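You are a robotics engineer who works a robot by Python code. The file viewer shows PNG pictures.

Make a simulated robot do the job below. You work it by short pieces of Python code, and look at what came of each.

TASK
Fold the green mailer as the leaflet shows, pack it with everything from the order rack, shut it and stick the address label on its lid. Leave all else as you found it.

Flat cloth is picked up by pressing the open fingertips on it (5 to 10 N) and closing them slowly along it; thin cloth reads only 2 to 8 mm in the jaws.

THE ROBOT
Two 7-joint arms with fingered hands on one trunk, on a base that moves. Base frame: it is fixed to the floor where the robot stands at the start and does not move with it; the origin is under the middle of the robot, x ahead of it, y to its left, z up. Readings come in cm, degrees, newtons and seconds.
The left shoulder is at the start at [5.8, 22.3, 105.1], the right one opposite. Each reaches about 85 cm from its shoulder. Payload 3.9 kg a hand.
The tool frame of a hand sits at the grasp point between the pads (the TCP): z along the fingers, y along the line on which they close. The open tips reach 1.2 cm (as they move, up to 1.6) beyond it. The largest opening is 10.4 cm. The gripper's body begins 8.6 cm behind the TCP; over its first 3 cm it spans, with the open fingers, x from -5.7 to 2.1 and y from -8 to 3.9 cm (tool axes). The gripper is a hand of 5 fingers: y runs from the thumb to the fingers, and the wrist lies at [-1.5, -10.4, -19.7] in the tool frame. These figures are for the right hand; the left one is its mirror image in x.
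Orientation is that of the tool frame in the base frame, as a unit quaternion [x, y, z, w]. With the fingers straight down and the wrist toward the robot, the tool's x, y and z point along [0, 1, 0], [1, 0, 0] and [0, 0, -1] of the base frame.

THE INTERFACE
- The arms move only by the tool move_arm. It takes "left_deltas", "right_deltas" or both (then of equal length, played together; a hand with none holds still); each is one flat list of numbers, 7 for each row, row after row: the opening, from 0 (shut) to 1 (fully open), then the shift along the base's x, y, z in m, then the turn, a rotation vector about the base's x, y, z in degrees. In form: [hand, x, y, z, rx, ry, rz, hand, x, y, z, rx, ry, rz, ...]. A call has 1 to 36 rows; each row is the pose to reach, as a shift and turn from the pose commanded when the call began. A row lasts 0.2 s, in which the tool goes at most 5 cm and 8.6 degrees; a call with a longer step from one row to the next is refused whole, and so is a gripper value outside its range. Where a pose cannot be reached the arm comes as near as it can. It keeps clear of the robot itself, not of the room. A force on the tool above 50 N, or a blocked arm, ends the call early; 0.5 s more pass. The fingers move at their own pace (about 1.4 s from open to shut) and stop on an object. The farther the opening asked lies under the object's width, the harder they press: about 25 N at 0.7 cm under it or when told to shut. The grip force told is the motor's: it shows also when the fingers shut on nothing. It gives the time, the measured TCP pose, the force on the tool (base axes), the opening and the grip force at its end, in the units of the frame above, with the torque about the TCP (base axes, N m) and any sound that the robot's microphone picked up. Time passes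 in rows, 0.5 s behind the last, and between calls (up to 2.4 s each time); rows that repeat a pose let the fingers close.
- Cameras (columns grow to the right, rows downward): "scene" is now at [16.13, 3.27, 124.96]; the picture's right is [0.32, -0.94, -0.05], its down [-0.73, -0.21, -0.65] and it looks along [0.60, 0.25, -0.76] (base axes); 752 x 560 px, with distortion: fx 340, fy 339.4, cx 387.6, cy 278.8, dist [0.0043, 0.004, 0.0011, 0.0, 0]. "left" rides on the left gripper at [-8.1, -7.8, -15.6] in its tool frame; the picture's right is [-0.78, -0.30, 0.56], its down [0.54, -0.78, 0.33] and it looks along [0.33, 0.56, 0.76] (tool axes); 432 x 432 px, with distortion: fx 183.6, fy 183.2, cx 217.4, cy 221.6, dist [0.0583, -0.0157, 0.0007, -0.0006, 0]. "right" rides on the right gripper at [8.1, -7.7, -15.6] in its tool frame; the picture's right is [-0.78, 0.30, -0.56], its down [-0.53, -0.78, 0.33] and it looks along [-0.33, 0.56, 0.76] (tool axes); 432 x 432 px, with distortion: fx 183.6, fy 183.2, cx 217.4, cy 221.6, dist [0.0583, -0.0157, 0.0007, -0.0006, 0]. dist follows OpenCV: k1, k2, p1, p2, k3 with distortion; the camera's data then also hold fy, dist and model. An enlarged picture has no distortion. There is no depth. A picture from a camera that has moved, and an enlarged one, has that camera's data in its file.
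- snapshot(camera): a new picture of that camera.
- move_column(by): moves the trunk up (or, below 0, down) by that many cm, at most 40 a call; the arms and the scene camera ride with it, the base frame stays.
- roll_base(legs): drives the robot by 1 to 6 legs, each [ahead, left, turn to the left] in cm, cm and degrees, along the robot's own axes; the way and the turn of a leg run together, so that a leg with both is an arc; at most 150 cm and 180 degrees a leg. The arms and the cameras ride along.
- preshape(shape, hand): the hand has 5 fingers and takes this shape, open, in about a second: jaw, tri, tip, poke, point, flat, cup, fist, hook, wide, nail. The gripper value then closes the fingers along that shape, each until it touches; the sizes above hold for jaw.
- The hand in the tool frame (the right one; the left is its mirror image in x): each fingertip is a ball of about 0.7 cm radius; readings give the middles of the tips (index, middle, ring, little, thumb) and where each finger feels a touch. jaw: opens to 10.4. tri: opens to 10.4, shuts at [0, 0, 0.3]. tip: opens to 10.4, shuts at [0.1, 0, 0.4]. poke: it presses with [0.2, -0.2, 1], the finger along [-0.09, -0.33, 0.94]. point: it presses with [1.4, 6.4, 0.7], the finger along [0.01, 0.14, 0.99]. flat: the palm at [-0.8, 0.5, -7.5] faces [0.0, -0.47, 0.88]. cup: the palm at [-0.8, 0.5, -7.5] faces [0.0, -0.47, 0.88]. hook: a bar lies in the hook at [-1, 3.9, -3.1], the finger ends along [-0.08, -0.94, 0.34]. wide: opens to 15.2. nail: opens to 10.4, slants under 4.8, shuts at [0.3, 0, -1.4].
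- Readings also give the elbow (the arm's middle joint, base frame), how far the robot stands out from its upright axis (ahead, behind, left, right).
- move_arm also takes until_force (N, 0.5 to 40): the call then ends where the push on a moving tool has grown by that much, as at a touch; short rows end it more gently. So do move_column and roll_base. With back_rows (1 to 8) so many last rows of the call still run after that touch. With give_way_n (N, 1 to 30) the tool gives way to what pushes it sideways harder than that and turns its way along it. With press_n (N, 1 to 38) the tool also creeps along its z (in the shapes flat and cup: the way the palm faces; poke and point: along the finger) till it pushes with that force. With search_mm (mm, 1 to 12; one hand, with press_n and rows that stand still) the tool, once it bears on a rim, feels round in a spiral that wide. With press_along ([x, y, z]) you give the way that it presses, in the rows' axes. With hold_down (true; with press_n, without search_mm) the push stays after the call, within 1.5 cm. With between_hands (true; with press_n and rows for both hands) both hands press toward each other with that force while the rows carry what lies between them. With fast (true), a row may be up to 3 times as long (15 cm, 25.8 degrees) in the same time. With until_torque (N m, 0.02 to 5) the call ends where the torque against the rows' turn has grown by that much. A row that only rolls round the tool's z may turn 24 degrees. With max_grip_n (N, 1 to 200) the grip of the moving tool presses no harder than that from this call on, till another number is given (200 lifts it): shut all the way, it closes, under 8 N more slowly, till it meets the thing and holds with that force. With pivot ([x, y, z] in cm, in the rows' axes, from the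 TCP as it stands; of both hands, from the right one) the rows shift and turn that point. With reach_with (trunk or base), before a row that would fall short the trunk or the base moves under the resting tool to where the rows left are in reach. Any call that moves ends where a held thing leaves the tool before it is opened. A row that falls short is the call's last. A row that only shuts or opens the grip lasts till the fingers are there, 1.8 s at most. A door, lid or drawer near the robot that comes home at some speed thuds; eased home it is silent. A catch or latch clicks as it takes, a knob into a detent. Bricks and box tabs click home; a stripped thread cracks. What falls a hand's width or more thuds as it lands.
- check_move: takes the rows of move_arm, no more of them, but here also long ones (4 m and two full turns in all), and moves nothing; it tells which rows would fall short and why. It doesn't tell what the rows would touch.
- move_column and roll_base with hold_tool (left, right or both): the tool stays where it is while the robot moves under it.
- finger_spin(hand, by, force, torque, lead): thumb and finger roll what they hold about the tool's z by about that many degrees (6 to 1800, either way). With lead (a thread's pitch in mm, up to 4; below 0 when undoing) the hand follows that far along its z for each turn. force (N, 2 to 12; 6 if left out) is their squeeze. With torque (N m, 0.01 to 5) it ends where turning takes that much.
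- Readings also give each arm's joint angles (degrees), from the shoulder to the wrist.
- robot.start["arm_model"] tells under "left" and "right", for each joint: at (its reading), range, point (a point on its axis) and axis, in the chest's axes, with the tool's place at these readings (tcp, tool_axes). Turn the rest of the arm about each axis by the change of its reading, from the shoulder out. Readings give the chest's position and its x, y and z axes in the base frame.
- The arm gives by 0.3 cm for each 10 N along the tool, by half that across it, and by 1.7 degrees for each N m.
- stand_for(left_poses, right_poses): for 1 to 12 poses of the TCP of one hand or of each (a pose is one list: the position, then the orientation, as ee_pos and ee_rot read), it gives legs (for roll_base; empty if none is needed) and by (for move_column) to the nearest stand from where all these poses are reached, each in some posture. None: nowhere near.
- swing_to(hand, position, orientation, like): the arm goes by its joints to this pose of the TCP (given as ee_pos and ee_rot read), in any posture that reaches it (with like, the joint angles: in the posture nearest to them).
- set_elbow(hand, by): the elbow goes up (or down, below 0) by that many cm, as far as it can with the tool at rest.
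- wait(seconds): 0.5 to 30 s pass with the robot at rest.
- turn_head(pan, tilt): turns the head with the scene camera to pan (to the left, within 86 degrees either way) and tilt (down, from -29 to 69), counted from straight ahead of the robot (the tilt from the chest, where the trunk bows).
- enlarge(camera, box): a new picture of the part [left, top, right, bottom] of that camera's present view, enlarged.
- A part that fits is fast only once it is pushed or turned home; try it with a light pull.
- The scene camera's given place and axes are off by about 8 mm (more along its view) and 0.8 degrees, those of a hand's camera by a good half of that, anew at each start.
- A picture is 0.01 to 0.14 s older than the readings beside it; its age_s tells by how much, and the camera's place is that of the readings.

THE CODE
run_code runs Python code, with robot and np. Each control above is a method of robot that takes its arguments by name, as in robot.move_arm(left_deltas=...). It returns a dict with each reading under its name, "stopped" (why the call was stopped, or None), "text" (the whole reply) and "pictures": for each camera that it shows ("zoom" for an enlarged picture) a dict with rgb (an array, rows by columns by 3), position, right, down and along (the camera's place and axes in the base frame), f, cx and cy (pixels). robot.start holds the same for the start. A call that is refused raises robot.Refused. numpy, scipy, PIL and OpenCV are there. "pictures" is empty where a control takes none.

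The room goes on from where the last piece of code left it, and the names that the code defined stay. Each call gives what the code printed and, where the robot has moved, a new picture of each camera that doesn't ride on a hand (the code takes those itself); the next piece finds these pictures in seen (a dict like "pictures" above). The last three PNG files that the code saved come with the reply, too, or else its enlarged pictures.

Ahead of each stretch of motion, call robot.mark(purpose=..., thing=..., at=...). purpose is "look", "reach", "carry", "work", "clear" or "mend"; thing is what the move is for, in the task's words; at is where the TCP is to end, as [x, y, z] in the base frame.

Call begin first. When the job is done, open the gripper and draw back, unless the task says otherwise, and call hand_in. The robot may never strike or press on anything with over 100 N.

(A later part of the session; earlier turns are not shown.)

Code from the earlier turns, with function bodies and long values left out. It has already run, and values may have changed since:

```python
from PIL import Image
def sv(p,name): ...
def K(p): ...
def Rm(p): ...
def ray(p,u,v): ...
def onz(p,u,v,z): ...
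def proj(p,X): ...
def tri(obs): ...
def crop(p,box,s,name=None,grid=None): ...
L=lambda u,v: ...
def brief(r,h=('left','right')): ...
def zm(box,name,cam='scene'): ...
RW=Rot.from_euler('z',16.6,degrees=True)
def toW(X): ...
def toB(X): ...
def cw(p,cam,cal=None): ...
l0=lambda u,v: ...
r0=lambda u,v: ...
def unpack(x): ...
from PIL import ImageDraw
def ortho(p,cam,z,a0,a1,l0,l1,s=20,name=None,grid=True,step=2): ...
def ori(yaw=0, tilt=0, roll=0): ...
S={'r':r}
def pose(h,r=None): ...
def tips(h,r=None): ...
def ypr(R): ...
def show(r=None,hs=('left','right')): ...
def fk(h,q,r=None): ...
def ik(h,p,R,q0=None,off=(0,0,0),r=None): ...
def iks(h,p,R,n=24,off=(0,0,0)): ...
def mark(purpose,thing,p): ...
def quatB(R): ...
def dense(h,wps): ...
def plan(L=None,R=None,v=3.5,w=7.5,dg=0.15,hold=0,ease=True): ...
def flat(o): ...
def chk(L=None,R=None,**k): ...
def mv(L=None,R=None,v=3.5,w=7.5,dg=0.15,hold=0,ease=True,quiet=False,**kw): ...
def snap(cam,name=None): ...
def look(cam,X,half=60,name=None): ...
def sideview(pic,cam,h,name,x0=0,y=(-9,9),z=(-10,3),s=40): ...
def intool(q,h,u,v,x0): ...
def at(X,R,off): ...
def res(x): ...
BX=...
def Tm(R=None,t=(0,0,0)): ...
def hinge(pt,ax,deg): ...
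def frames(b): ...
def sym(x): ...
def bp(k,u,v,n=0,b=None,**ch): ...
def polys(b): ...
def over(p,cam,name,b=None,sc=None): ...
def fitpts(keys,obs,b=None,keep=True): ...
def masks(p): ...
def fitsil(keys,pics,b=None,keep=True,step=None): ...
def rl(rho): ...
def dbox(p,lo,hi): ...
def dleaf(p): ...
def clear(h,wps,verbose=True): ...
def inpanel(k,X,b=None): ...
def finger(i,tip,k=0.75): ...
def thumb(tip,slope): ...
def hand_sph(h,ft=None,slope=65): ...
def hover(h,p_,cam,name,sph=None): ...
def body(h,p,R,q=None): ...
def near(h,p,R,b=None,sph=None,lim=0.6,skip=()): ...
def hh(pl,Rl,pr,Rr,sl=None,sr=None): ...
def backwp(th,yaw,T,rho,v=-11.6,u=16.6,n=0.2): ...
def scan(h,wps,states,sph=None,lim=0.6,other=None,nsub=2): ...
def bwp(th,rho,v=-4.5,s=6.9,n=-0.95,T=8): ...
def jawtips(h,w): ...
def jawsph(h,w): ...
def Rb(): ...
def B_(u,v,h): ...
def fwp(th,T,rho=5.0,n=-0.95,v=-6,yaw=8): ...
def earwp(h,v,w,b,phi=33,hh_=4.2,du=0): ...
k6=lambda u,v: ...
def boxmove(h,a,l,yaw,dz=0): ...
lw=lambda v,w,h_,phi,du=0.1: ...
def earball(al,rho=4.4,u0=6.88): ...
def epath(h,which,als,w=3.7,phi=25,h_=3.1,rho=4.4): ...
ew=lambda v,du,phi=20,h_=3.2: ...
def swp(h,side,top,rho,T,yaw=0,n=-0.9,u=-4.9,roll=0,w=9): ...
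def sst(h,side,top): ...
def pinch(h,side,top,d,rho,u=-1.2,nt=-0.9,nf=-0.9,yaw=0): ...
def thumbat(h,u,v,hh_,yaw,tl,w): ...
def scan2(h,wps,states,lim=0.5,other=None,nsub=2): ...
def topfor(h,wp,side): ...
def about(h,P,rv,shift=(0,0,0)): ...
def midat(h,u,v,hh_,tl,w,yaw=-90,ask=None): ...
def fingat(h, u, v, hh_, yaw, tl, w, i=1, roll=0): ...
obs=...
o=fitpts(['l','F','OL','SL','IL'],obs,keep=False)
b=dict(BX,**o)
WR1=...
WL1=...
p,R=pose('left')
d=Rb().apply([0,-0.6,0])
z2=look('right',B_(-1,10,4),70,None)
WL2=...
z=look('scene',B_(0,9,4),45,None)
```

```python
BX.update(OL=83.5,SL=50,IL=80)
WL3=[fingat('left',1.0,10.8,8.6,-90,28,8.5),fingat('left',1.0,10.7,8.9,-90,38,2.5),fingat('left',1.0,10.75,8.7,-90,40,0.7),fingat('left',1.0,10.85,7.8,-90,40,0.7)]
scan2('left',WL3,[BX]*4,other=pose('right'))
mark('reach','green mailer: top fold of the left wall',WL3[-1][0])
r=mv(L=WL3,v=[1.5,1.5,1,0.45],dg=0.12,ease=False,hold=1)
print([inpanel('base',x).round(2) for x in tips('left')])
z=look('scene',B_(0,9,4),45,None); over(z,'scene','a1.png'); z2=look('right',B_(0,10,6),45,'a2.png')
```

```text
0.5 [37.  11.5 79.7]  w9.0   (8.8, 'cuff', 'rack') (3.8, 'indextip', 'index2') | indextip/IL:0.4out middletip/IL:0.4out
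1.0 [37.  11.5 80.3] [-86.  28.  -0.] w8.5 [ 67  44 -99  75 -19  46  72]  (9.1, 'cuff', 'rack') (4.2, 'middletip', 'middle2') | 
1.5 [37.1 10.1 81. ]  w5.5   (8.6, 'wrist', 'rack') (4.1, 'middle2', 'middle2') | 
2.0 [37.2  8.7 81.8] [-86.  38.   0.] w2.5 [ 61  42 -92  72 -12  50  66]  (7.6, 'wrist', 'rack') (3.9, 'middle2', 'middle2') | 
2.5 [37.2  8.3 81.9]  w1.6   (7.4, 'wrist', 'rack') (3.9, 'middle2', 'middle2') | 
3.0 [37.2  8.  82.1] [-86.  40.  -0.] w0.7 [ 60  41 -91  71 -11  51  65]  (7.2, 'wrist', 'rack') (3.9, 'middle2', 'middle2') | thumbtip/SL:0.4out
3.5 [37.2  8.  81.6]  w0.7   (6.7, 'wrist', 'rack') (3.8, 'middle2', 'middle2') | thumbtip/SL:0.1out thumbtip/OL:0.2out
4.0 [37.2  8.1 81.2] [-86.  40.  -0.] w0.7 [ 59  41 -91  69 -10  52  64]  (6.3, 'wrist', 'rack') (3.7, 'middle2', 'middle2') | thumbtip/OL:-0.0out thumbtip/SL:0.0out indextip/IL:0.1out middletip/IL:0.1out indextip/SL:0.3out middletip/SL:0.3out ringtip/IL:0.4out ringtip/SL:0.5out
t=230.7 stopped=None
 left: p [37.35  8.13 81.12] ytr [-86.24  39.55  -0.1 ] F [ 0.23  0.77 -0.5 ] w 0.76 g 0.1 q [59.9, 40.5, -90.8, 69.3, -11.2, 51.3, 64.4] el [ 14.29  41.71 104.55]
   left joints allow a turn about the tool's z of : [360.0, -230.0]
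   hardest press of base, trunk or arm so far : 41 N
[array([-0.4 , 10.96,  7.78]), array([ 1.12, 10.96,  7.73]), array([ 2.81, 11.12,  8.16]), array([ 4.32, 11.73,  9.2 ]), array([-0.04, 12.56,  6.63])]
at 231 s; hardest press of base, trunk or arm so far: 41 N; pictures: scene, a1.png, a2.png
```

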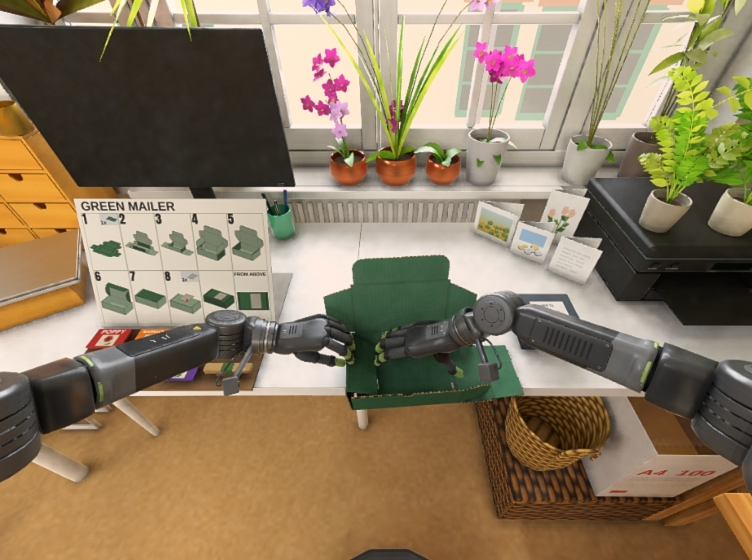

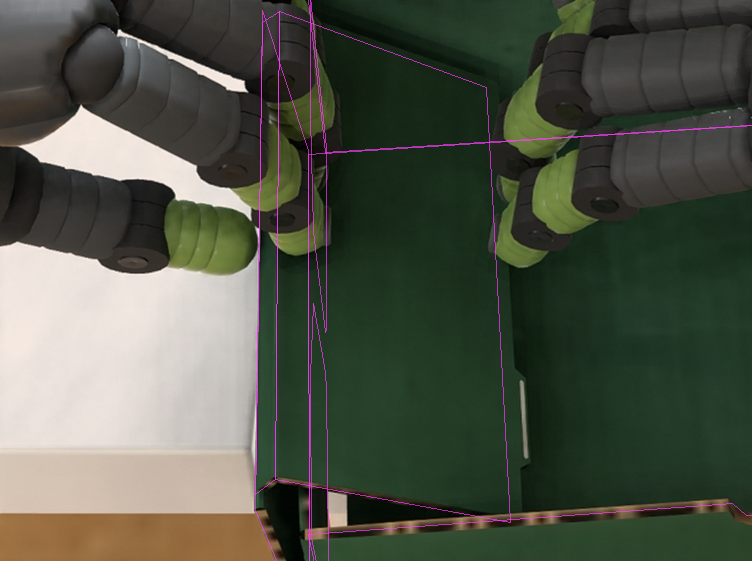

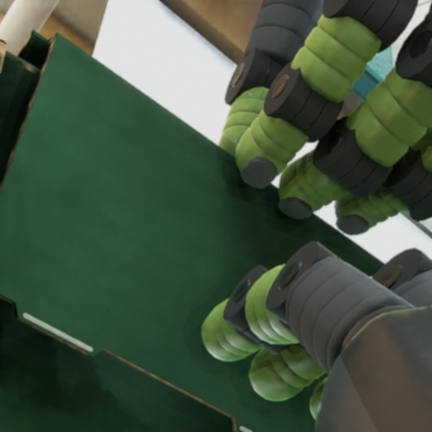

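```python
p,R=pose('left'); d1=np.array([0,0,-0.6]); d2=d1+Rb().apply([0,-0.8,-0.1])
mark('work','green mailer: push the left wall upright',p+d2)
r=mv(L=[(p+d1,R),(p+d2,R)],v=0.3,ease=False,hold=2)
print([inpanel('base',x).round(2) for x in tips('left')])
z=look('scene',B_(0,9,4),45,None); over(z,'scene','a1.png',dict(BX,OL=90)); z2=look('right',B_(0,10,5),55,'a2.png')
```

```text
t=232.3 stopped=None
 left: p [37.35  7.46 80.64] ytr [-86.14  39.66  -0.03] F [0.56 1.19 3.5 ] w 0.63 g 0.1 q [59.2, 39.3, -90.6, 68.5, -11.2, 50.9, 63.8] el [ 14.29  41.34 104.24]
   left_mean force : [0.19, 1.7, 3.28]
   left_touch : [[-0.61, 0.57, 0.58], [1.07, 0.59, 0.48], None, None, [0.06, -0.7, 0.75]]
   right_mean force : [0.25, 0.21, 0.13]
   left joints allow a turn about the tool's z of : [360.0, -230.0]
   hardest press of base, trunk or arm so far : 41 N
[array([-0.6 , 10.1 ,  7.31]), array([ 1.12, 10.17,  7.41]), array([ 2.76, 10.46,  7.68]), array([ 4.28, 11.08,  8.72]), array([ 0.03, 12.07,  5.98])]
at 232 s; hardest press of base, trunk or arm so far: 41 N; pictures: scene, a1.png, a2.png
```

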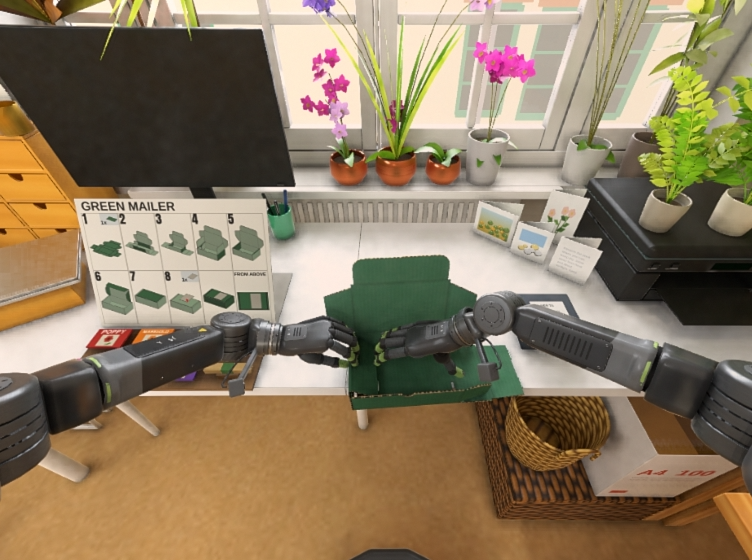

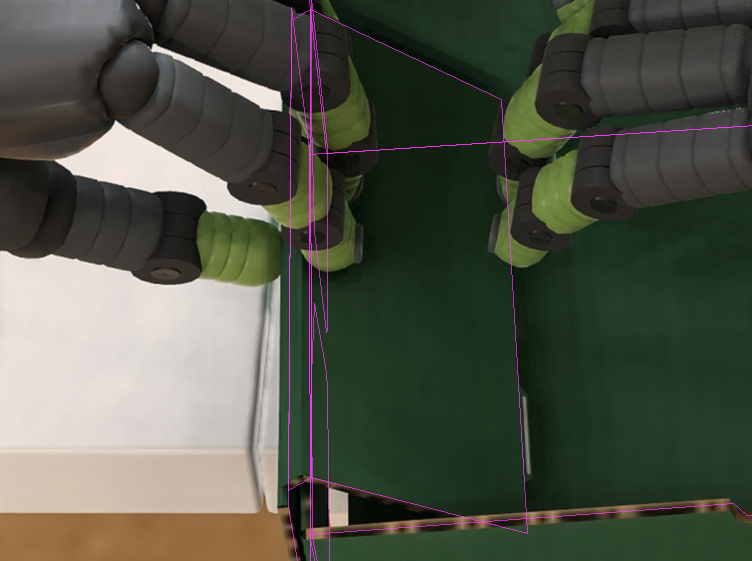

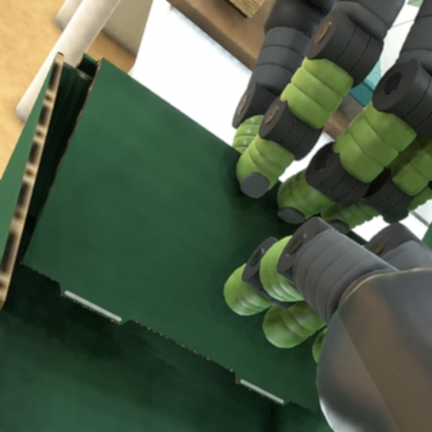

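```python
p,R=pose('left'); d=Rb().apply([0,-0.15,0])
mark('work','green mailer: click the left inner wall into its slots',p+d)
r=mv(L=[(p+d,R)],v=0.1,hold=4,ease=False,press_n=9,press_along=[0,0,-1],hold_down=True)
print([inpanel('base',x).round(2) for x in tips('left')])
WR2=[fingat('right',-0.3,6.5,4.6,78,5,15.2,i=0),fingat('right',-0.3,7.4,3.4,78,4,15.2,i=0),fingat('right',-0.3,8.4,2.6,78,3,15.2,i=0),fingat('right',-0.3,9.4,2.2,78,3,15.2,i=0)]
scan2('right',WR2,[dict(BX,OL=90,SL=55,IL=x) for x in (80,95,110,125)],other=pose('left'),nsub=1)
mark('work','green mailer: click the left inner wall into its slots',WR2[-1][0])
r=mv(R=WR2,v=0.6,ease=False,hold=2)
show(r,['left'])
print([inpanel('base',x).round(2) for x in tips('left')],[inpanel('base',x).round(2) for x in tips('right')])
z=look('scene',B_(-3,10,3),35,'a1.png'); z2=look('right',B_(-2,10,2),55,'a2.png')
```

```text
t=234.1 stopped=None
 left: p [37.4   7.21 80.41] ytr [-86.56  39.95   0.2 ] F [0.75 2.18 7.6 ] w 0.97 g 8.5 q [58.8, 38.7, -90.3, 67.6, -11.1, 51.3, 63.3] el [ 14.81  40.78 103.85]
   left_mean force : [-0.21, 1.33, 7.66]
   left_still pressing with : 9
   left_touch : [[-0.51, 0.67, 0.37], [1.1, 0.75, 0.36], [2.67, 0.67, 0.18], None, [-0.09, -0.58, 0.68]]
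   right_mean force : [0.03, -0.17, 0.19]
   left joints allow a turn about the tool's z of : [250.0, -230.0]
   hardest press of base, trunk or arm so far : 41 N
[array([-0.7 ,  9.88,  7.21]), array([1.05, 9.83, 7.09]), array([ 2.68, 10.12,  7.36]), array([ 4.26, 11.25,  8.19]), array([ 0.  , 11.74,  5.91])]
1.0 [36.8 -5.6 76.3] [82.  5.  0.] w15.2 [ 58  32 -80  81  95 -44 -49]  (9.1, 'palm', 'table') (2.4, 'middle2', 'middle2') | indextip/IL:0.3out
2.0 [36.8 -4.7 75.2] [82.  4.  0.] w15.2 [ 58  31 -81  79  93 -44 -48]  (8.0, 'palm', 'table') (1.9, 'middletip', 'middle2') | indextip/IL:0.0out middletip/IL:0.3out index/IL:0.5out
3.0 [36.7 -3.7 74.6] [82.  3.  0.] w15.2 [ 58  29 -82  78  91 -44 -46]  (7.3, 'palm', 'table') (1.5, 'middletip', 'middle1') | indextip/IL:-0.0out index/IL:0.3out middletip/IL:0.3out middle/IL:0.5out
4.0 [36.6 -2.7 74.2] [82.  3.  0.] w15.2 [ 58  27 -83  77  91 -43 -46]  (6.9, 'palm', 'table') (0.8, 'middletip', 'middle1') | indextip/IL:0.1out index/IL:0.3out indextip/FL:0.5in middle/IL:0.5out middletip/IL:0.5out
t=236.9 stopped=None
 right: p [36.62 -2.88 74.28] ytr [82.    3.23  0.22] F [ 0.4  -1.47  0.4 ] w 15.19 g 0.0 q [58.5, 27.6, -83.4, 77.1, 92.1, -42.8, -46.5] el [ 17.5  -36.29 102.43]
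   left_mean force : [-0.86, 0.71, 8.02]
   left_still pressing with : 9
   left_touch : [[-0.64, 0.7, 0.31], [1.07, 0.64, 0.3], [2.76, 0.75, 0.24], None, [-0.06, -0.52, 0.5]]
   right_mean force : [0.48, -1.0, 0.26]
   right_touch : [[0.91, 8.86, -0.95], None, None, None, None]
   right joints allow a turn about the tool's z of : [170.0, -90.0]
   hardest press of base, trunk or arm so far : 41 N
t=236.9 stopped=None
 left: p [37.47  7.31 80.24] ytr [-86.48  39.86   0.31] F [-0.38  1.89  9.1 ] w 1.0 g 11.2 q [58.7, 38.6, -90.3, 67.4, -11.1, 51.4, 63.2] el [ 14.5   40.9  103.66]
   left_mean force : [-0.86, 0.71, 8.02]
   left_still pressing with : 9
   left_touch : [[-0.64, 0.7, 0.31], [1.07, 0.64, 0.3], [2.76, 0.75, 0.24], None, [-0.06, -0.52, 0.5]]
   right_mean force : [0.48, -1.0, 0.26]
   right_touch : [[0.91, 8.86, -0.95], None, None, None, None]
   right joints allow a turn about the tool's z of : [170.0, -90.0]
   hardest press of base, trunk or arm so far : 41 N
[array([-0.62,  9.97,  7.04]), array([ 1.23, 10.07,  7.01]), array([ 2.85, 10.32,  7.25]), array([ 4.34, 11.36,  8.02]), array([ 0.17, 11.72,  5.78])] [array([-0.38,  9.08,  2.49]), array([1.27, 8.93, 2.32]), array([2.95, 8.61, 2.78]), array([4.62, 7.52, 4.75]), array([-3.18, -7.15,  1.62])]
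at 237 s; hardest press of base, trunk or arm so far: 41 N; pictures: scene, a1.png, a2.png
```

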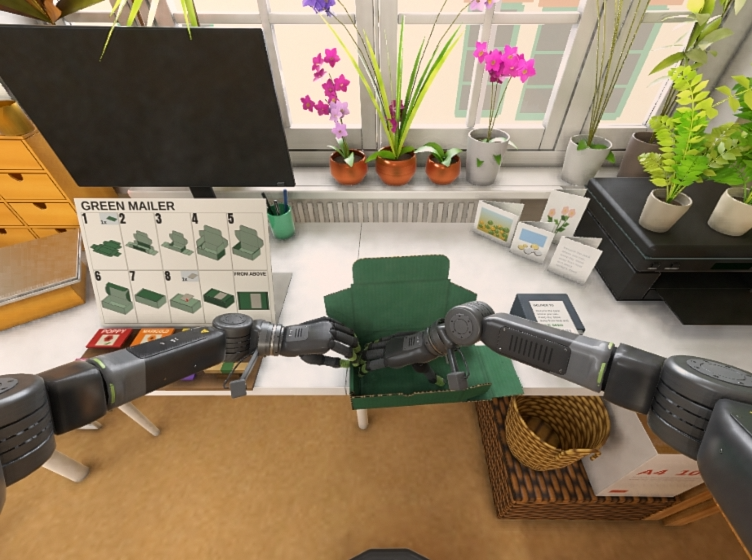

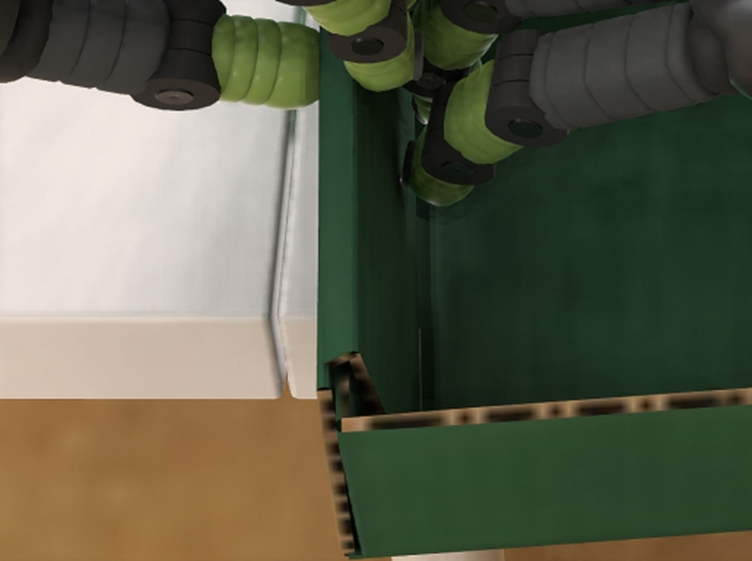

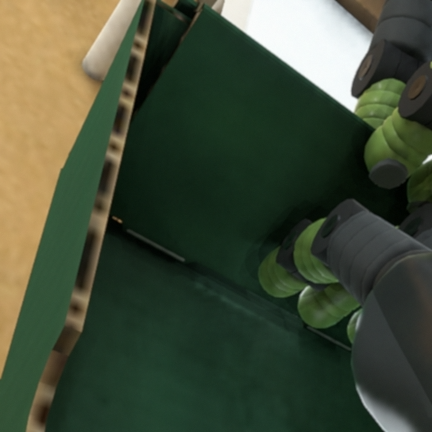

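```python
p,R=pose('right'); d=Rb().apply([0,0.65,-0.2])
r=mv(R=[(p+d,R)],v=0.17,ease=False,hold=2,until_force=5)
print([inpanel('base',x).round(2) for x in tips('left')],[inpanel('base',x).round(2) for x in tips('right')])
z=look('scene',B_(-3,10,3),35,'a1.png'); z2=look('right',B_(-3,10,1),30,'a2.png')
```

```text
t=238.9 stopped=None
 right: p [36.68 -2.48 74.06] ytr [82.11  3.47  0.31] F [-0.63 -4.92  1.6 ] w 15.19 g 0.1 q [58.2, 26.9, -83.3, 76.5, 92.1, -42.6, -46.7] el [ 17.21 -35.62 102.09]
   left_mean force : [-1.05, 2.52, 8.37]
   left_still pressing with : 9
   left_touch : [[-0.53, 0.74, 0.31], [1.14, 0.82, 0.46], [2.88, 0.73, 0.12], None, [0.06, -0.49, 0.5]]
   right_mean force : [0.95, -5.11, 1.1]
   right_touch : [[0.97, 8.85, -0.88], [-0.84, 8.36, -6.0], None, None, None]
   right joints allow a turn about the tool's z of : [170.0, -80.0]
   hardest press of base, trunk or arm so far : 41 N
[array([-0.41, 10.02,  6.91]), array([1.21, 9.91, 6.83]), array([ 2.78, 10.3 ,  7.23]), array([ 4.33, 11.38,  7.98]), array([ 0.07, 11.86,  5.84])] [array([-0.31,  9.47,  2.3 ]), array([1.55, 9.3 , 2.16]), array([3.02, 9.01, 2.59]), array([4.69, 7.91, 4.55]), array([-3.08, -6.77,  1.36])]
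at 239 s; hardest press of base, trunk or arm so far: 41 N; pictures: scene, a1.png, a2.png
```

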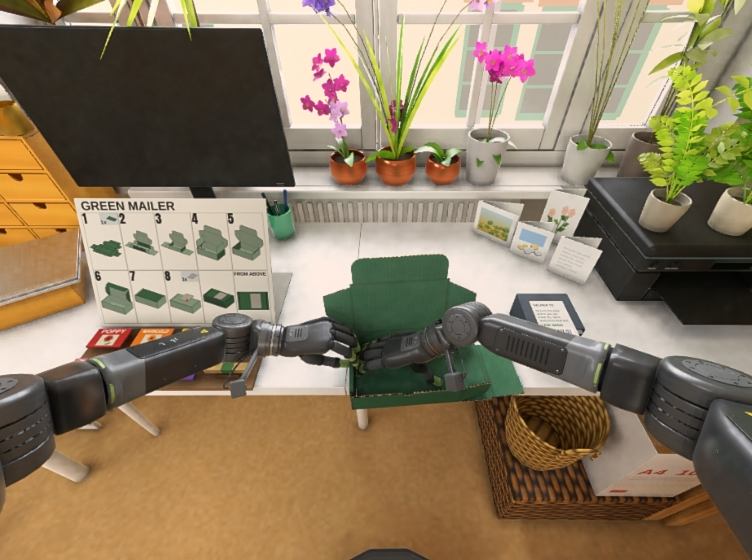

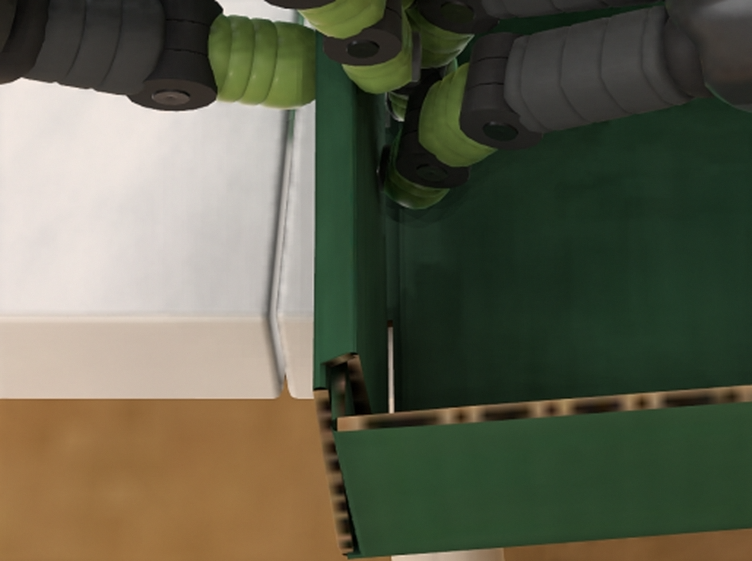

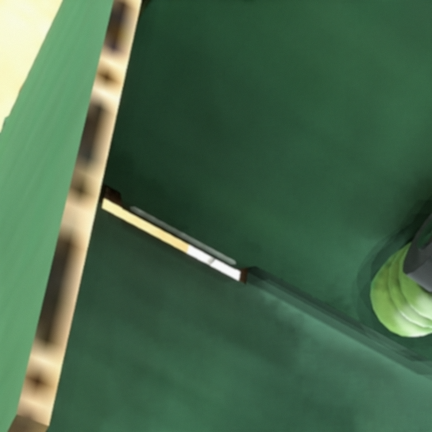

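```python
p,R=pose('left')
r=mv(L=[(p,R,0.0)],hold=8,ease=False,press_n=22,press_along=[0,0,-1],hold_down=True)
print([inpanel('base',x).round(2) for x in tips('left')],[inpanel('base',x).round(2) for x in tips('right')])
z=look('scene',B_(-3,10,3),35,'a1.png'); z2=look('right',B_(-3,10,1),30,'a2.png')
```

```text
t=241.5 stopped=None
 left: p [37.46  7.55 80.  ] ytr [-86.72  40.38   0.67] F [-3.81  6.46 22.4 ] w 0.73 g 25.1 q [58.1, 38.1, -89.8, 65.8, -10.9, 52.5, 62.2] el [ 14.49  40.63 103.75]
   left_mean force : [-4.17, 4.77, 20.62]
   left_still pressing with : 22
   left_touch : [[-0.72, 1.06, 0.32], [1.09, 1.3, 0.41], [2.77, 1.02, 0.14], None, [0.12, -0.31, 0.53]]
   right_mean force : [1.84, -5.63, -0.15]
   right_touch : [[0.97, 8.95, -1.02], [-0.92, 8.45, -5.91], None, None, None]
   left joints allow a turn about the tool's z of : [250.0, -240.0]
   hardest press of base, trunk or arm so far : 41 N
[array([-0.75, 10.03,  6.85]), array([ 1.33, 10.05,  6.8 ]), array([ 2.89, 10.31,  7.14]), array([ 4.34, 11.62,  7.8 ]), array([-0.  , 11.85,  6.04])] [array([-0.25,  9.65,  2.43]), array([1.42, 9.27, 2.35]), array([2.99, 8.98, 2.68]), array([4.66, 7.89, 4.64]), array([-3.2 , -6.77,  1.55])]
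at 242 s; hardest press of base, trunk or arm so far: 41 N; pictures: scene, a1.png, a2.png
```

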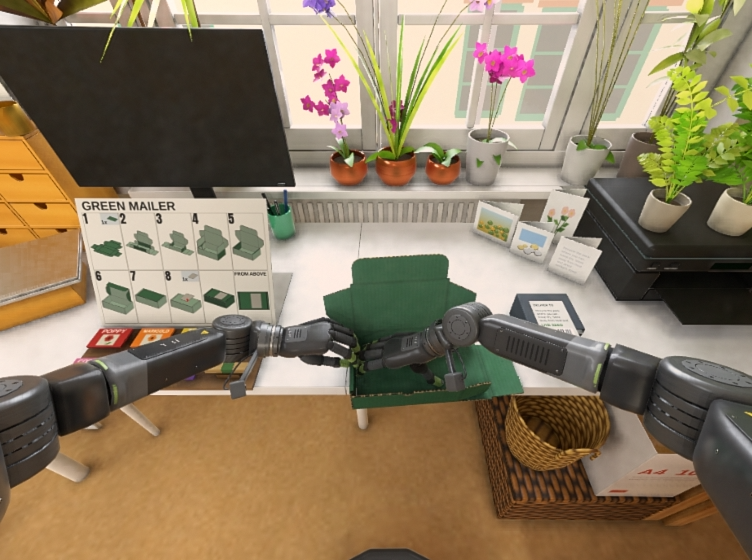

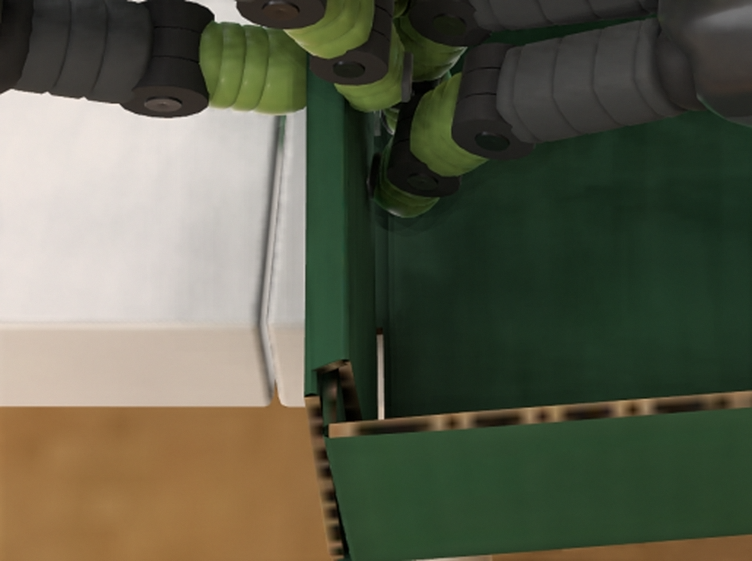

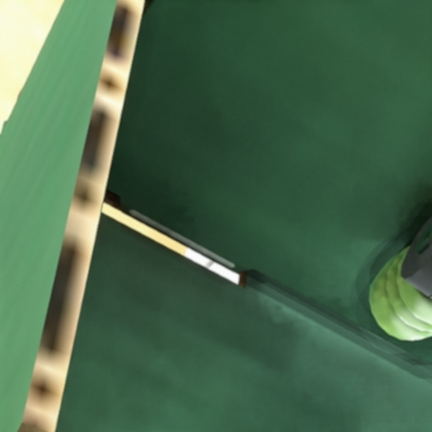

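```python
zr=look('right',B_(-3.5,10.1,0.2),18,None); zs=look('scene',B_(-4,10.3,2),14,None); zt=look('scene',B_(-6,10.5,6.3),12,None)
for n_,zz,c in(('r',zr,'right'),('s',zs,'scene')):
    q=cw(zz,c); print(n_,inpanel('base',q['position']).round(1),zz['f'],zz['rgb'].shape)
    o=proj(q,B_(-3.5,10.1,0))[0]; print('  o',o.round(),'du',(proj(q,B_(-2.5,10.1,0))[0]-o).round(1),'dv',(proj(q,B_(-3.5,11.1,0))[0]-o).round(1),'dh',(proj(q,B_(-3.5,10.1,1))[0]-o).round(1))
def gam(I,g=0.55,sc=1): 
    J=Image.fromarray((255*(I/255.)**g).astype('u1')); return J.resize((int(J.width*sc),int(J.height*sc)),Image.BICUBIC)
gam(zr['rgb'],0.55,2).save('a1.png'); gam(zs['rgb']).save('a2.png'); gam(zt['rgb']).save('a3.png')
```

```text
r [-10.3  -5.1  15.2] 2208.5 (432, 432, 3)
  o [209. 237.] du [84.2 44.9] dv [ 12.7 -72.9] dh [ 53.2 -56.4]
s [-38.1   6.2  65.5] 5323.5 (561, 752, 3)
  o [415. 327.] du [ -0.7 -70.2] dv [-76.2   5.4] dh [ -5.  -37.5]
at 242 s; hardest press of base, trunk or arm so far: 41 N; pictures: a1.png, a2.png, a3.png
```

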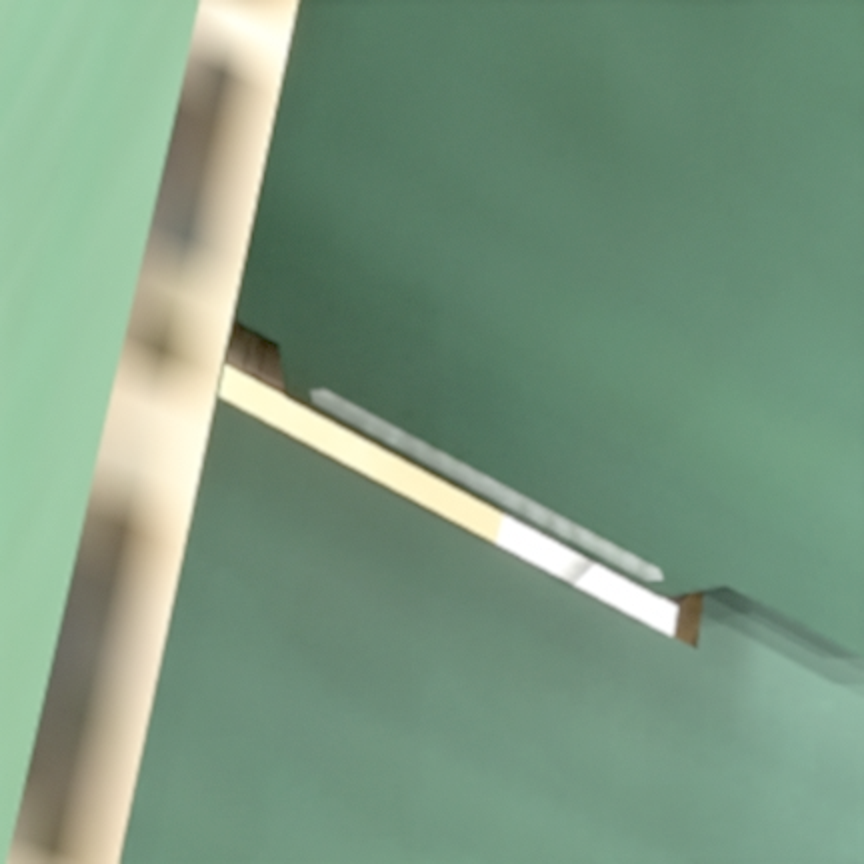

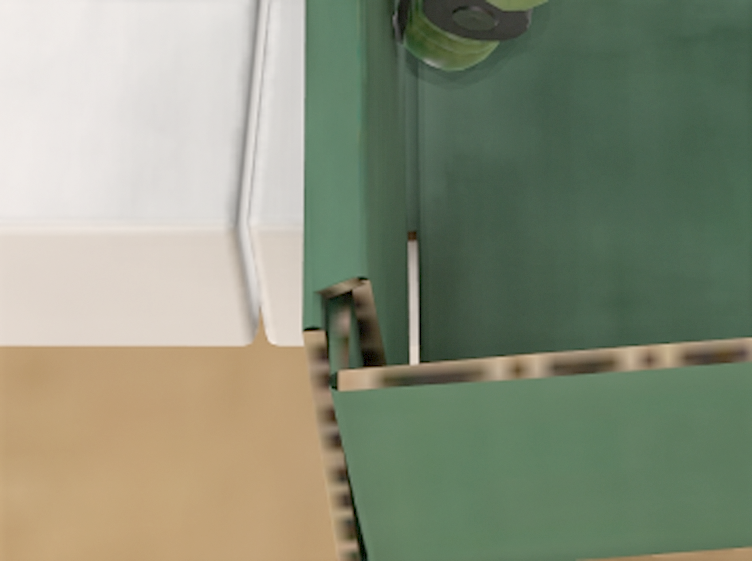

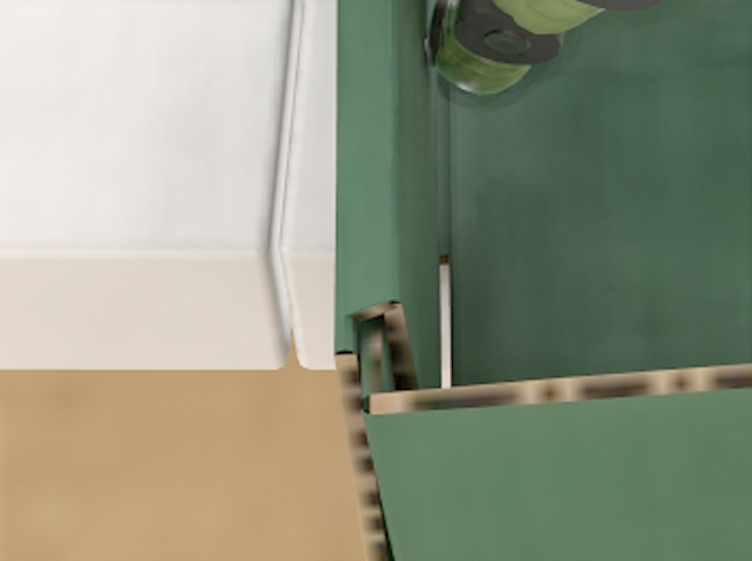

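```python
zz=look('scene',B_(0,10.5,6.5),16,None); q=cw(zz,'scene'); I=gam(zz['rgb']); D=ImageDraw.Draw(I,'RGBA')
for x in list(tips('left'))+list(tips('right')[:2]):
    u,v=proj(q,x)[0]; rr=0.7*q['f']/((x-q['position'])@q['along']); D.ellipse([u-rr,v-rr,u+rr,v+rr],outline=(255,255,0,200))
for v_,h_,c in((11.3,6.45,'red'),(10.5,6.85,'cyan')):
    D.line([tuple(proj(q,B_(u_,v_,h_))[0]) for u_ in(-4,-2)],fill=c)
I.save('a1.png')
qt=cw(zt,'scene')
for nm,px,h_ in(('outer top',(337,353),6.45),('strip outer',(348,318),6.6),('ridge',(393,302),6.85),('inner face top',(402,303),6.75)):
    print(nm,inpanel('base',onz(qt,*px,73.7+h_) if True else 0).round(2))
```

```text
outer top [-6.83 11.01  6.45]
strip outer [-6.48 10.87  6.6 ]
ridge [-6.45 10.32  6.85]
inner face top [-6.41 10.22  6.75]
at 242 s; hardest press of base, trunk or arm so far: 41 N; pictures: a1.png
```

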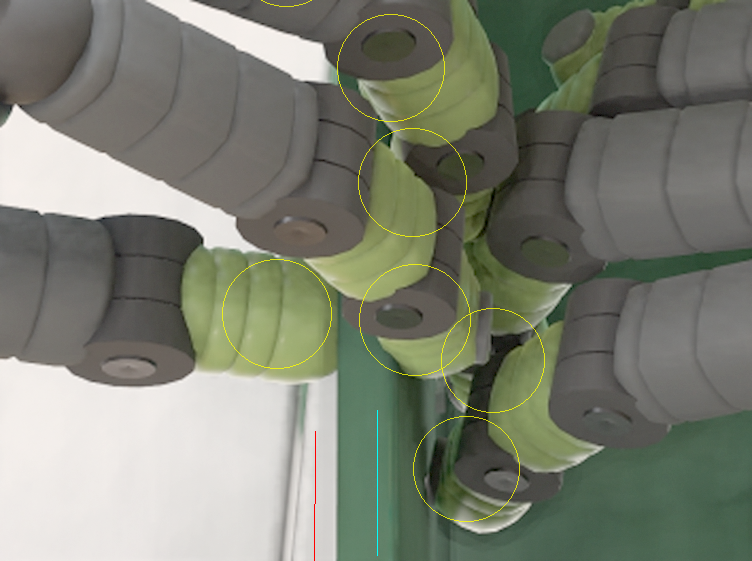

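```python
def defl(h):
    r=S['r']; p,R=pose(h); F=RW.inv().apply(r.get(h+'_mean force',r[h+'_wrist_force'])); zt_=R.apply([0,0,1]); fa=(F@zt_)*zt_
    return 0.03*fa+0.015*(F-fa)
def fix(h,wps):
    d=defl(h); return [(w[0]+d,*w[1:]) for w in wps]
print(defl('left'))
WL4=fix('left',[fingat('left',1.0,10.3,7.3,-90,43,0.6),fingat('left',1.0,10.45,7.95,-90,46,0.35),fingat('left',1.0,10.6,7.9,-90,46,0.35),fingat('left',1.0,10.6,7.65,-90,46,0.35)])
mark('mend','green mailer: fingertips back onto the left top fold',WL4[-1][0])
r=mv(L=WL4,v=0.35,w=3,ease=False,hold=2); show(r,['right'])
def circ(zz,name,hs=('left','right')):
    q=cw(zz,'scene'); I=gam(zz['rgb'],0.65); D=ImageDraw.Draw(I,'RGBA')
    for h_ in hs:
        for x in tips(h_):
            u,v=proj(q,x)[0]; rr=0.7*q['f']/((x-q['position'])@q['along']); D.ellipse([u-rr,v-rr,u+rr,v+rr],outline=(255,255,0,120))
    I.save(name)
print([inpanel('base',x).round(2) for x in tips('left')],[inpanel('base',x).round(2) for x in tips('right')])
zz=look('scene',B_(-2,10.5,6.5),24,None); circ(zz,'a1.png'); z2=look('right',B_(-1,10,5),45,'a2.png')
```

```text
[-0.05  0.28  0.53]
t=243.8 stopped=None
 left: p [37.19  7.74 80.83] ytr [-85.76  45.61  -0.52] F [-0.17  3.29  8.5 ] w 0.83 g 5.7 q [55.3, 38.3, -86.7, 64.4, -7.7, 56.7, 59.8] el [ 13.84  40.6  102.52]
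   left_mean force : [-1.32, 4.49, 6.08]
   left_touch : [[-0.43, 0.56, 0.58], [1.22, 0.67, 0.79], None, None, [-0.12, 0.0, 0.58]]
   right_mean force : [1.01, -3.89, 0.44]
   right_touch : [[0.92, 8.88, -0.92], None, None, None, None]
   left joints allow a turn about the tool's z of : [250.0, -240.0]
   hardest press of base, trunk or arm so far : 41 N
t=243.8 stopped=None
 right: p [36.81 -2.3  74.28] ytr [82.11  3.23  0.21] F [-0.07 -3.74  1.3 ] w 15.15 g 0.0 q [58.4, 26.8, -83.4, 76.6, 91.8, -42.6, -46.3] el [ 16.93 -35.83 101.9 ]
   left_mean force : [-1.32, 4.49, 6.08]
   left_touch : [[-0.43, 0.56, 0.58], [1.22, 0.67, 0.79], None, None, [-0.12, 0.0, 0.58]]
   right_mean force : [1.01, -3.89, 0.44]
   right_touch : [[0.92, 8.88, -0.92], None, None, None, None]
   left joints allow a turn about the tool's z of : [250.0, -240.0]
   hardest press of base, trunk or arm so far : 41 N
[array([-0.75, 10.75,  7.61]), array([ 0.93, 10.73,  7.58]), array([ 2.68, 10.85,  7.86]), array([ 4.11, 11.97,  8.54]), array([-0.13, 11.98,  6.82])] [array([-0.16,  9.72,  2.4 ]), array([1.5 , 9.45, 2.34]), array([3.15, 9.19, 2.78]), array([4.81, 7.97, 4.75]), array([-2.94, -6.59,  1.62])]
at 244 s; hardest press of base, trunk or arm so far: 41 N; pictures: scene, a1.png, a2.png
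```

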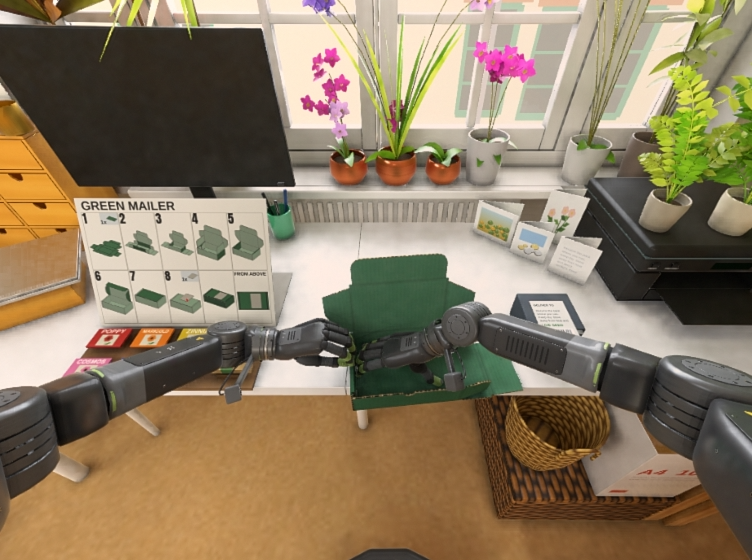

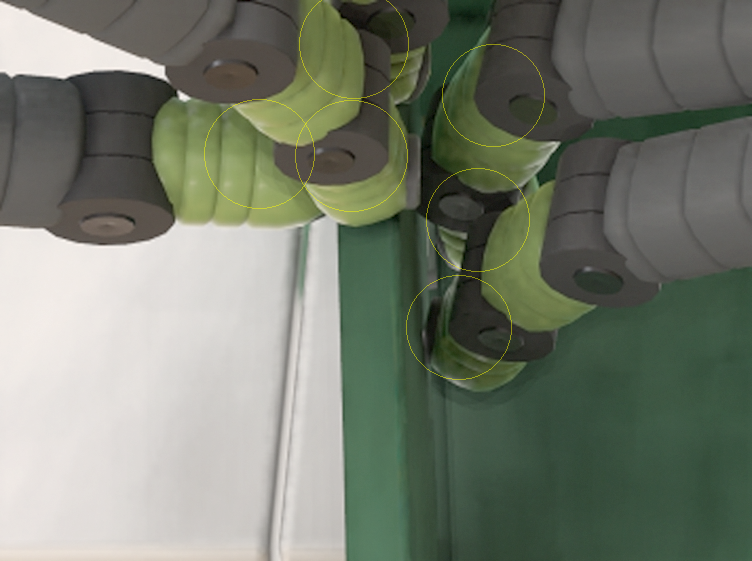

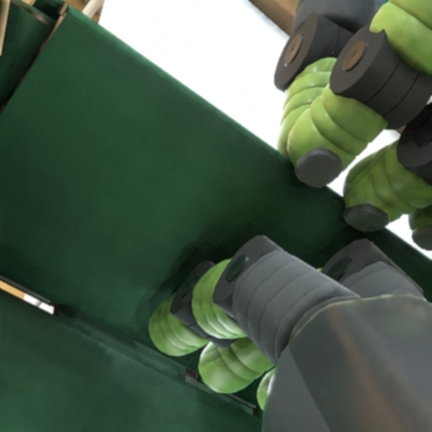

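```python
p,R=pose('left'); d=Rb().apply([0,-0.3,0.2])
mark('work','green mailer: click the left inner wall into its slots',p+d)
r=mv(L=[(p+d,R)],v=0.2,hold=0,ease=False)
print([inpanel('base',x).round(2) for x in tips('left')])
p,R=pose('left')
r=mv(L=[(p,R)],hold=9,ease=False,press_n=30,press_along=[0,0,-1],hold_down=True)
print([inpanel('base',x).round(2) for x in tips('left')],[inpanel('base',x).round(2) for x in tips('right')])
zz=look('scene',B_(-3,10.5,5),24,None); circ(zz,'a1.png'); zr=look('right',B_(-3.5,10.1,0.2),18,None); gam(zr['rgb'],0.55,1.5).save('a2.png')
```

```text
t=244.5 stopped=None
 left: p [37.17  7.64 80.73] ytr [-85.34  45.38  -0.65] F [-1.2   6.83  6.8 ] w 0.81 g 4.8 q [55.4, 38.3, -86.8, 64.8, -7.8, 56.1, 60.0] el [ 13.86  40.41 102.43]
   left_touch : [[-0.64, 0.5, 0.69], [1.22, 0.53, 0.69], None, None, [-0.02, -0.33, 0.61]]
   right_touch : [[1.03, 8.79, -1.04], [-0.91, 9.4, -2.97], None, None, None]
   left joints allow a turn about the tool's z of : [250.0, -240.0]
   hardest press of base, trunk or arm so far : 41 N
[array([-0.77, 10.65,  7.51]), array([ 0.96, 10.74,  7.4 ]), array([ 2.66, 10.77,  7.75]), array([ 4.08, 11.89,  8.44]), array([-0.26, 11.9 ,  6.47])]
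t=246.7 stopped=None
 left: p [37.29  7.64 80.28] ytr [-86.24  46.75   0.24] F [-5.2  11.26 28.8 ] w 1.08 g 5.2 q [54.2, 36.9, -85.9, 61.7, -7.2, 58.5, 58.2] el [ 13.82  40.32 102.  ]
   left_mean force : [-7.51, 8.55, 24.6]
   left_still pressing with : 30
   left_touch : [[-0.59, 0.84, 0.62], [1.13, 0.8, 0.68], None, None, [0.04, -0.11, 0.52]]
   right_mean force : [2.95, -3.96, -1.28]
   right_touch : [[0.93, 8.85, -1.06], [-0.9, 9.42, -3.02], None, None, None]
   left joints allow a turn about the tool's z of : [250.0, -240.0]
   hardest press of base, trunk or arm so far : 41 N
[array([-0.72, 10.5 ,  7.2 ]), array([ 1.06, 10.69,  7.17]), array([ 2.76, 10.77,  7.35]), array([ 4.18, 11.89,  8.02]), array([-0.17, 11.84,  6.06])] [array([-0.16,  9.55,  2.24]), array([1.48, 9.22, 2.1 ]), array([3.13, 8.95, 2.54]), array([4.78, 7.72, 4.51]), array([-3.12, -6.77,  1.48])]
at 247 s; hardest press of base, trunk or arm so far: 41 N; pictures: scene, a1.png, a2.png
```

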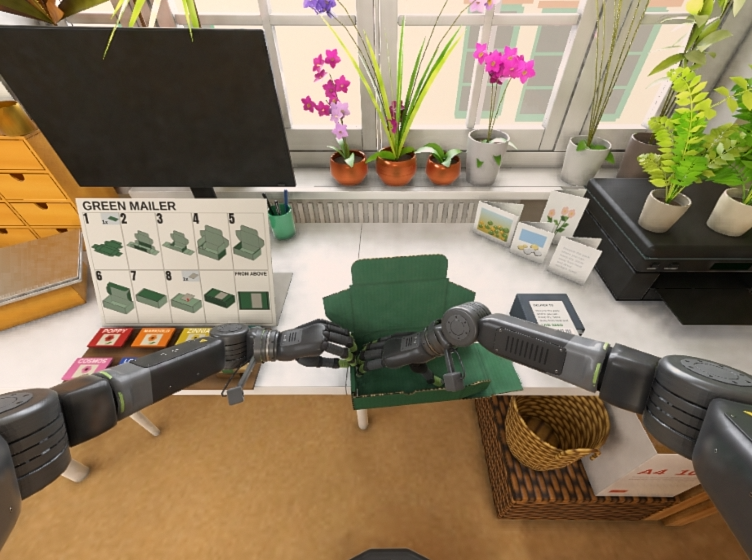

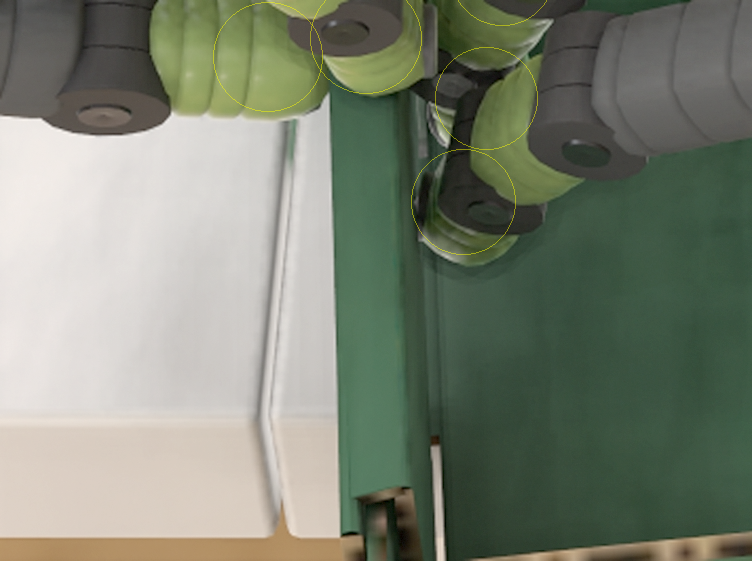

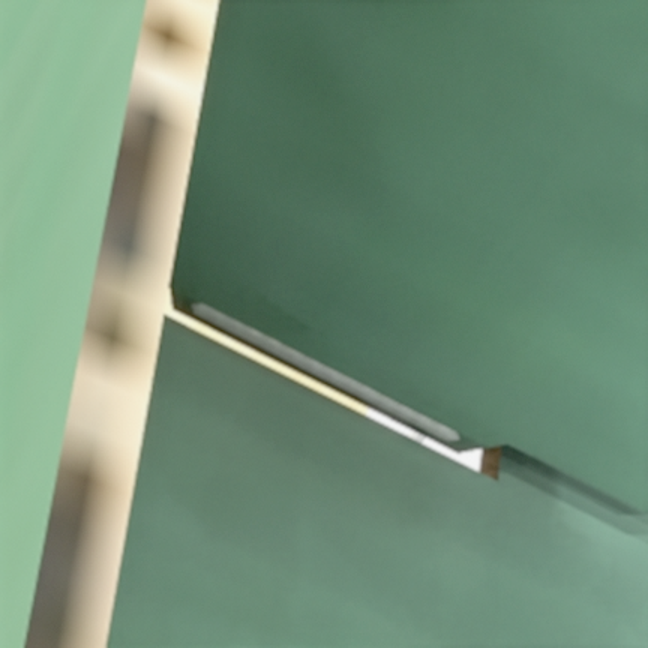

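```python
Fm=tips('left')[:2].mean(0)-[0,0,0.6]
wp=about('left',Fm,[7,0,0],[0,0.05,0])
print(ypr(wp[1]))
r=mv(L=[wp],w=1.5,hold=5,ease=False,press_n=38,press_along=[0,0,-1],hold_down=True)
print([inpanel('base',x).round(2) for x in tips('left')],[inpanel('base',x).round(2) for x in tips('right')])
zz=look('scene',B_(-3,10.5,5),24,None); circ(zz,'a1.png'); zr=look('right',B_(-3.5,10.1,0.2),18,None); gam(zr['rgb'],0.55,1.5).save('a2.png')
```

```text
[-86.23  39.75   0.22]
t=249.3 stopped=None
 left: p [37.34  7.58 79.22] ytr [-87.17  39.82   2.54] F [-6.15 10.18 36.8 ] w 1.14 g 16.4 q [56.9, 38.0, -89.0, 65.8, -11.4, 51.2, 60.6] el [ 14.19  40.62 103.1 ]
   left_mean force : [-7.72, 6.93, 33.69]
   left_still pressing with : 38
   left_touch : [[-0.68, 1.5, -0.01], [1.08, 1.48, 0.56], [2.64, 1.37, -0.09], [4.46, 0.95, -0.5], [0.09, -0.24, 0.63]]
   right_mean force : [3.8, -5.71, -3.29]
   right_touch : [[1.1, 9.11, -1.13], [-0.93, 8.63, -5.23], None, None, None]
   left joints allow a turn about the tool's z of : [250.0, -240.0]
   heard : click, click
   hardest press of base, trunk or arm so far : 41 N
[array([-0.71,  9.8 ,  6.2 ]), array([ 1.09, 10.02,  6.05]), array([2.57, 9.97, 6.67]), array([ 4.18, 11.46,  7.31]), array([-0.11, 11.78,  5.22])] [array([-0.38,  9.68,  2.28]), array([1.33, 9.08, 1.99]), array([2.94, 8.93, 2.44]), array([4.44, 7.76, 4.39]), array([-3.31, -6.8 ,  1.41])]
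at 249 s; hardest press of base, trunk or arm so far: 41 N; pictures: scene, a1.png, a2.png
```

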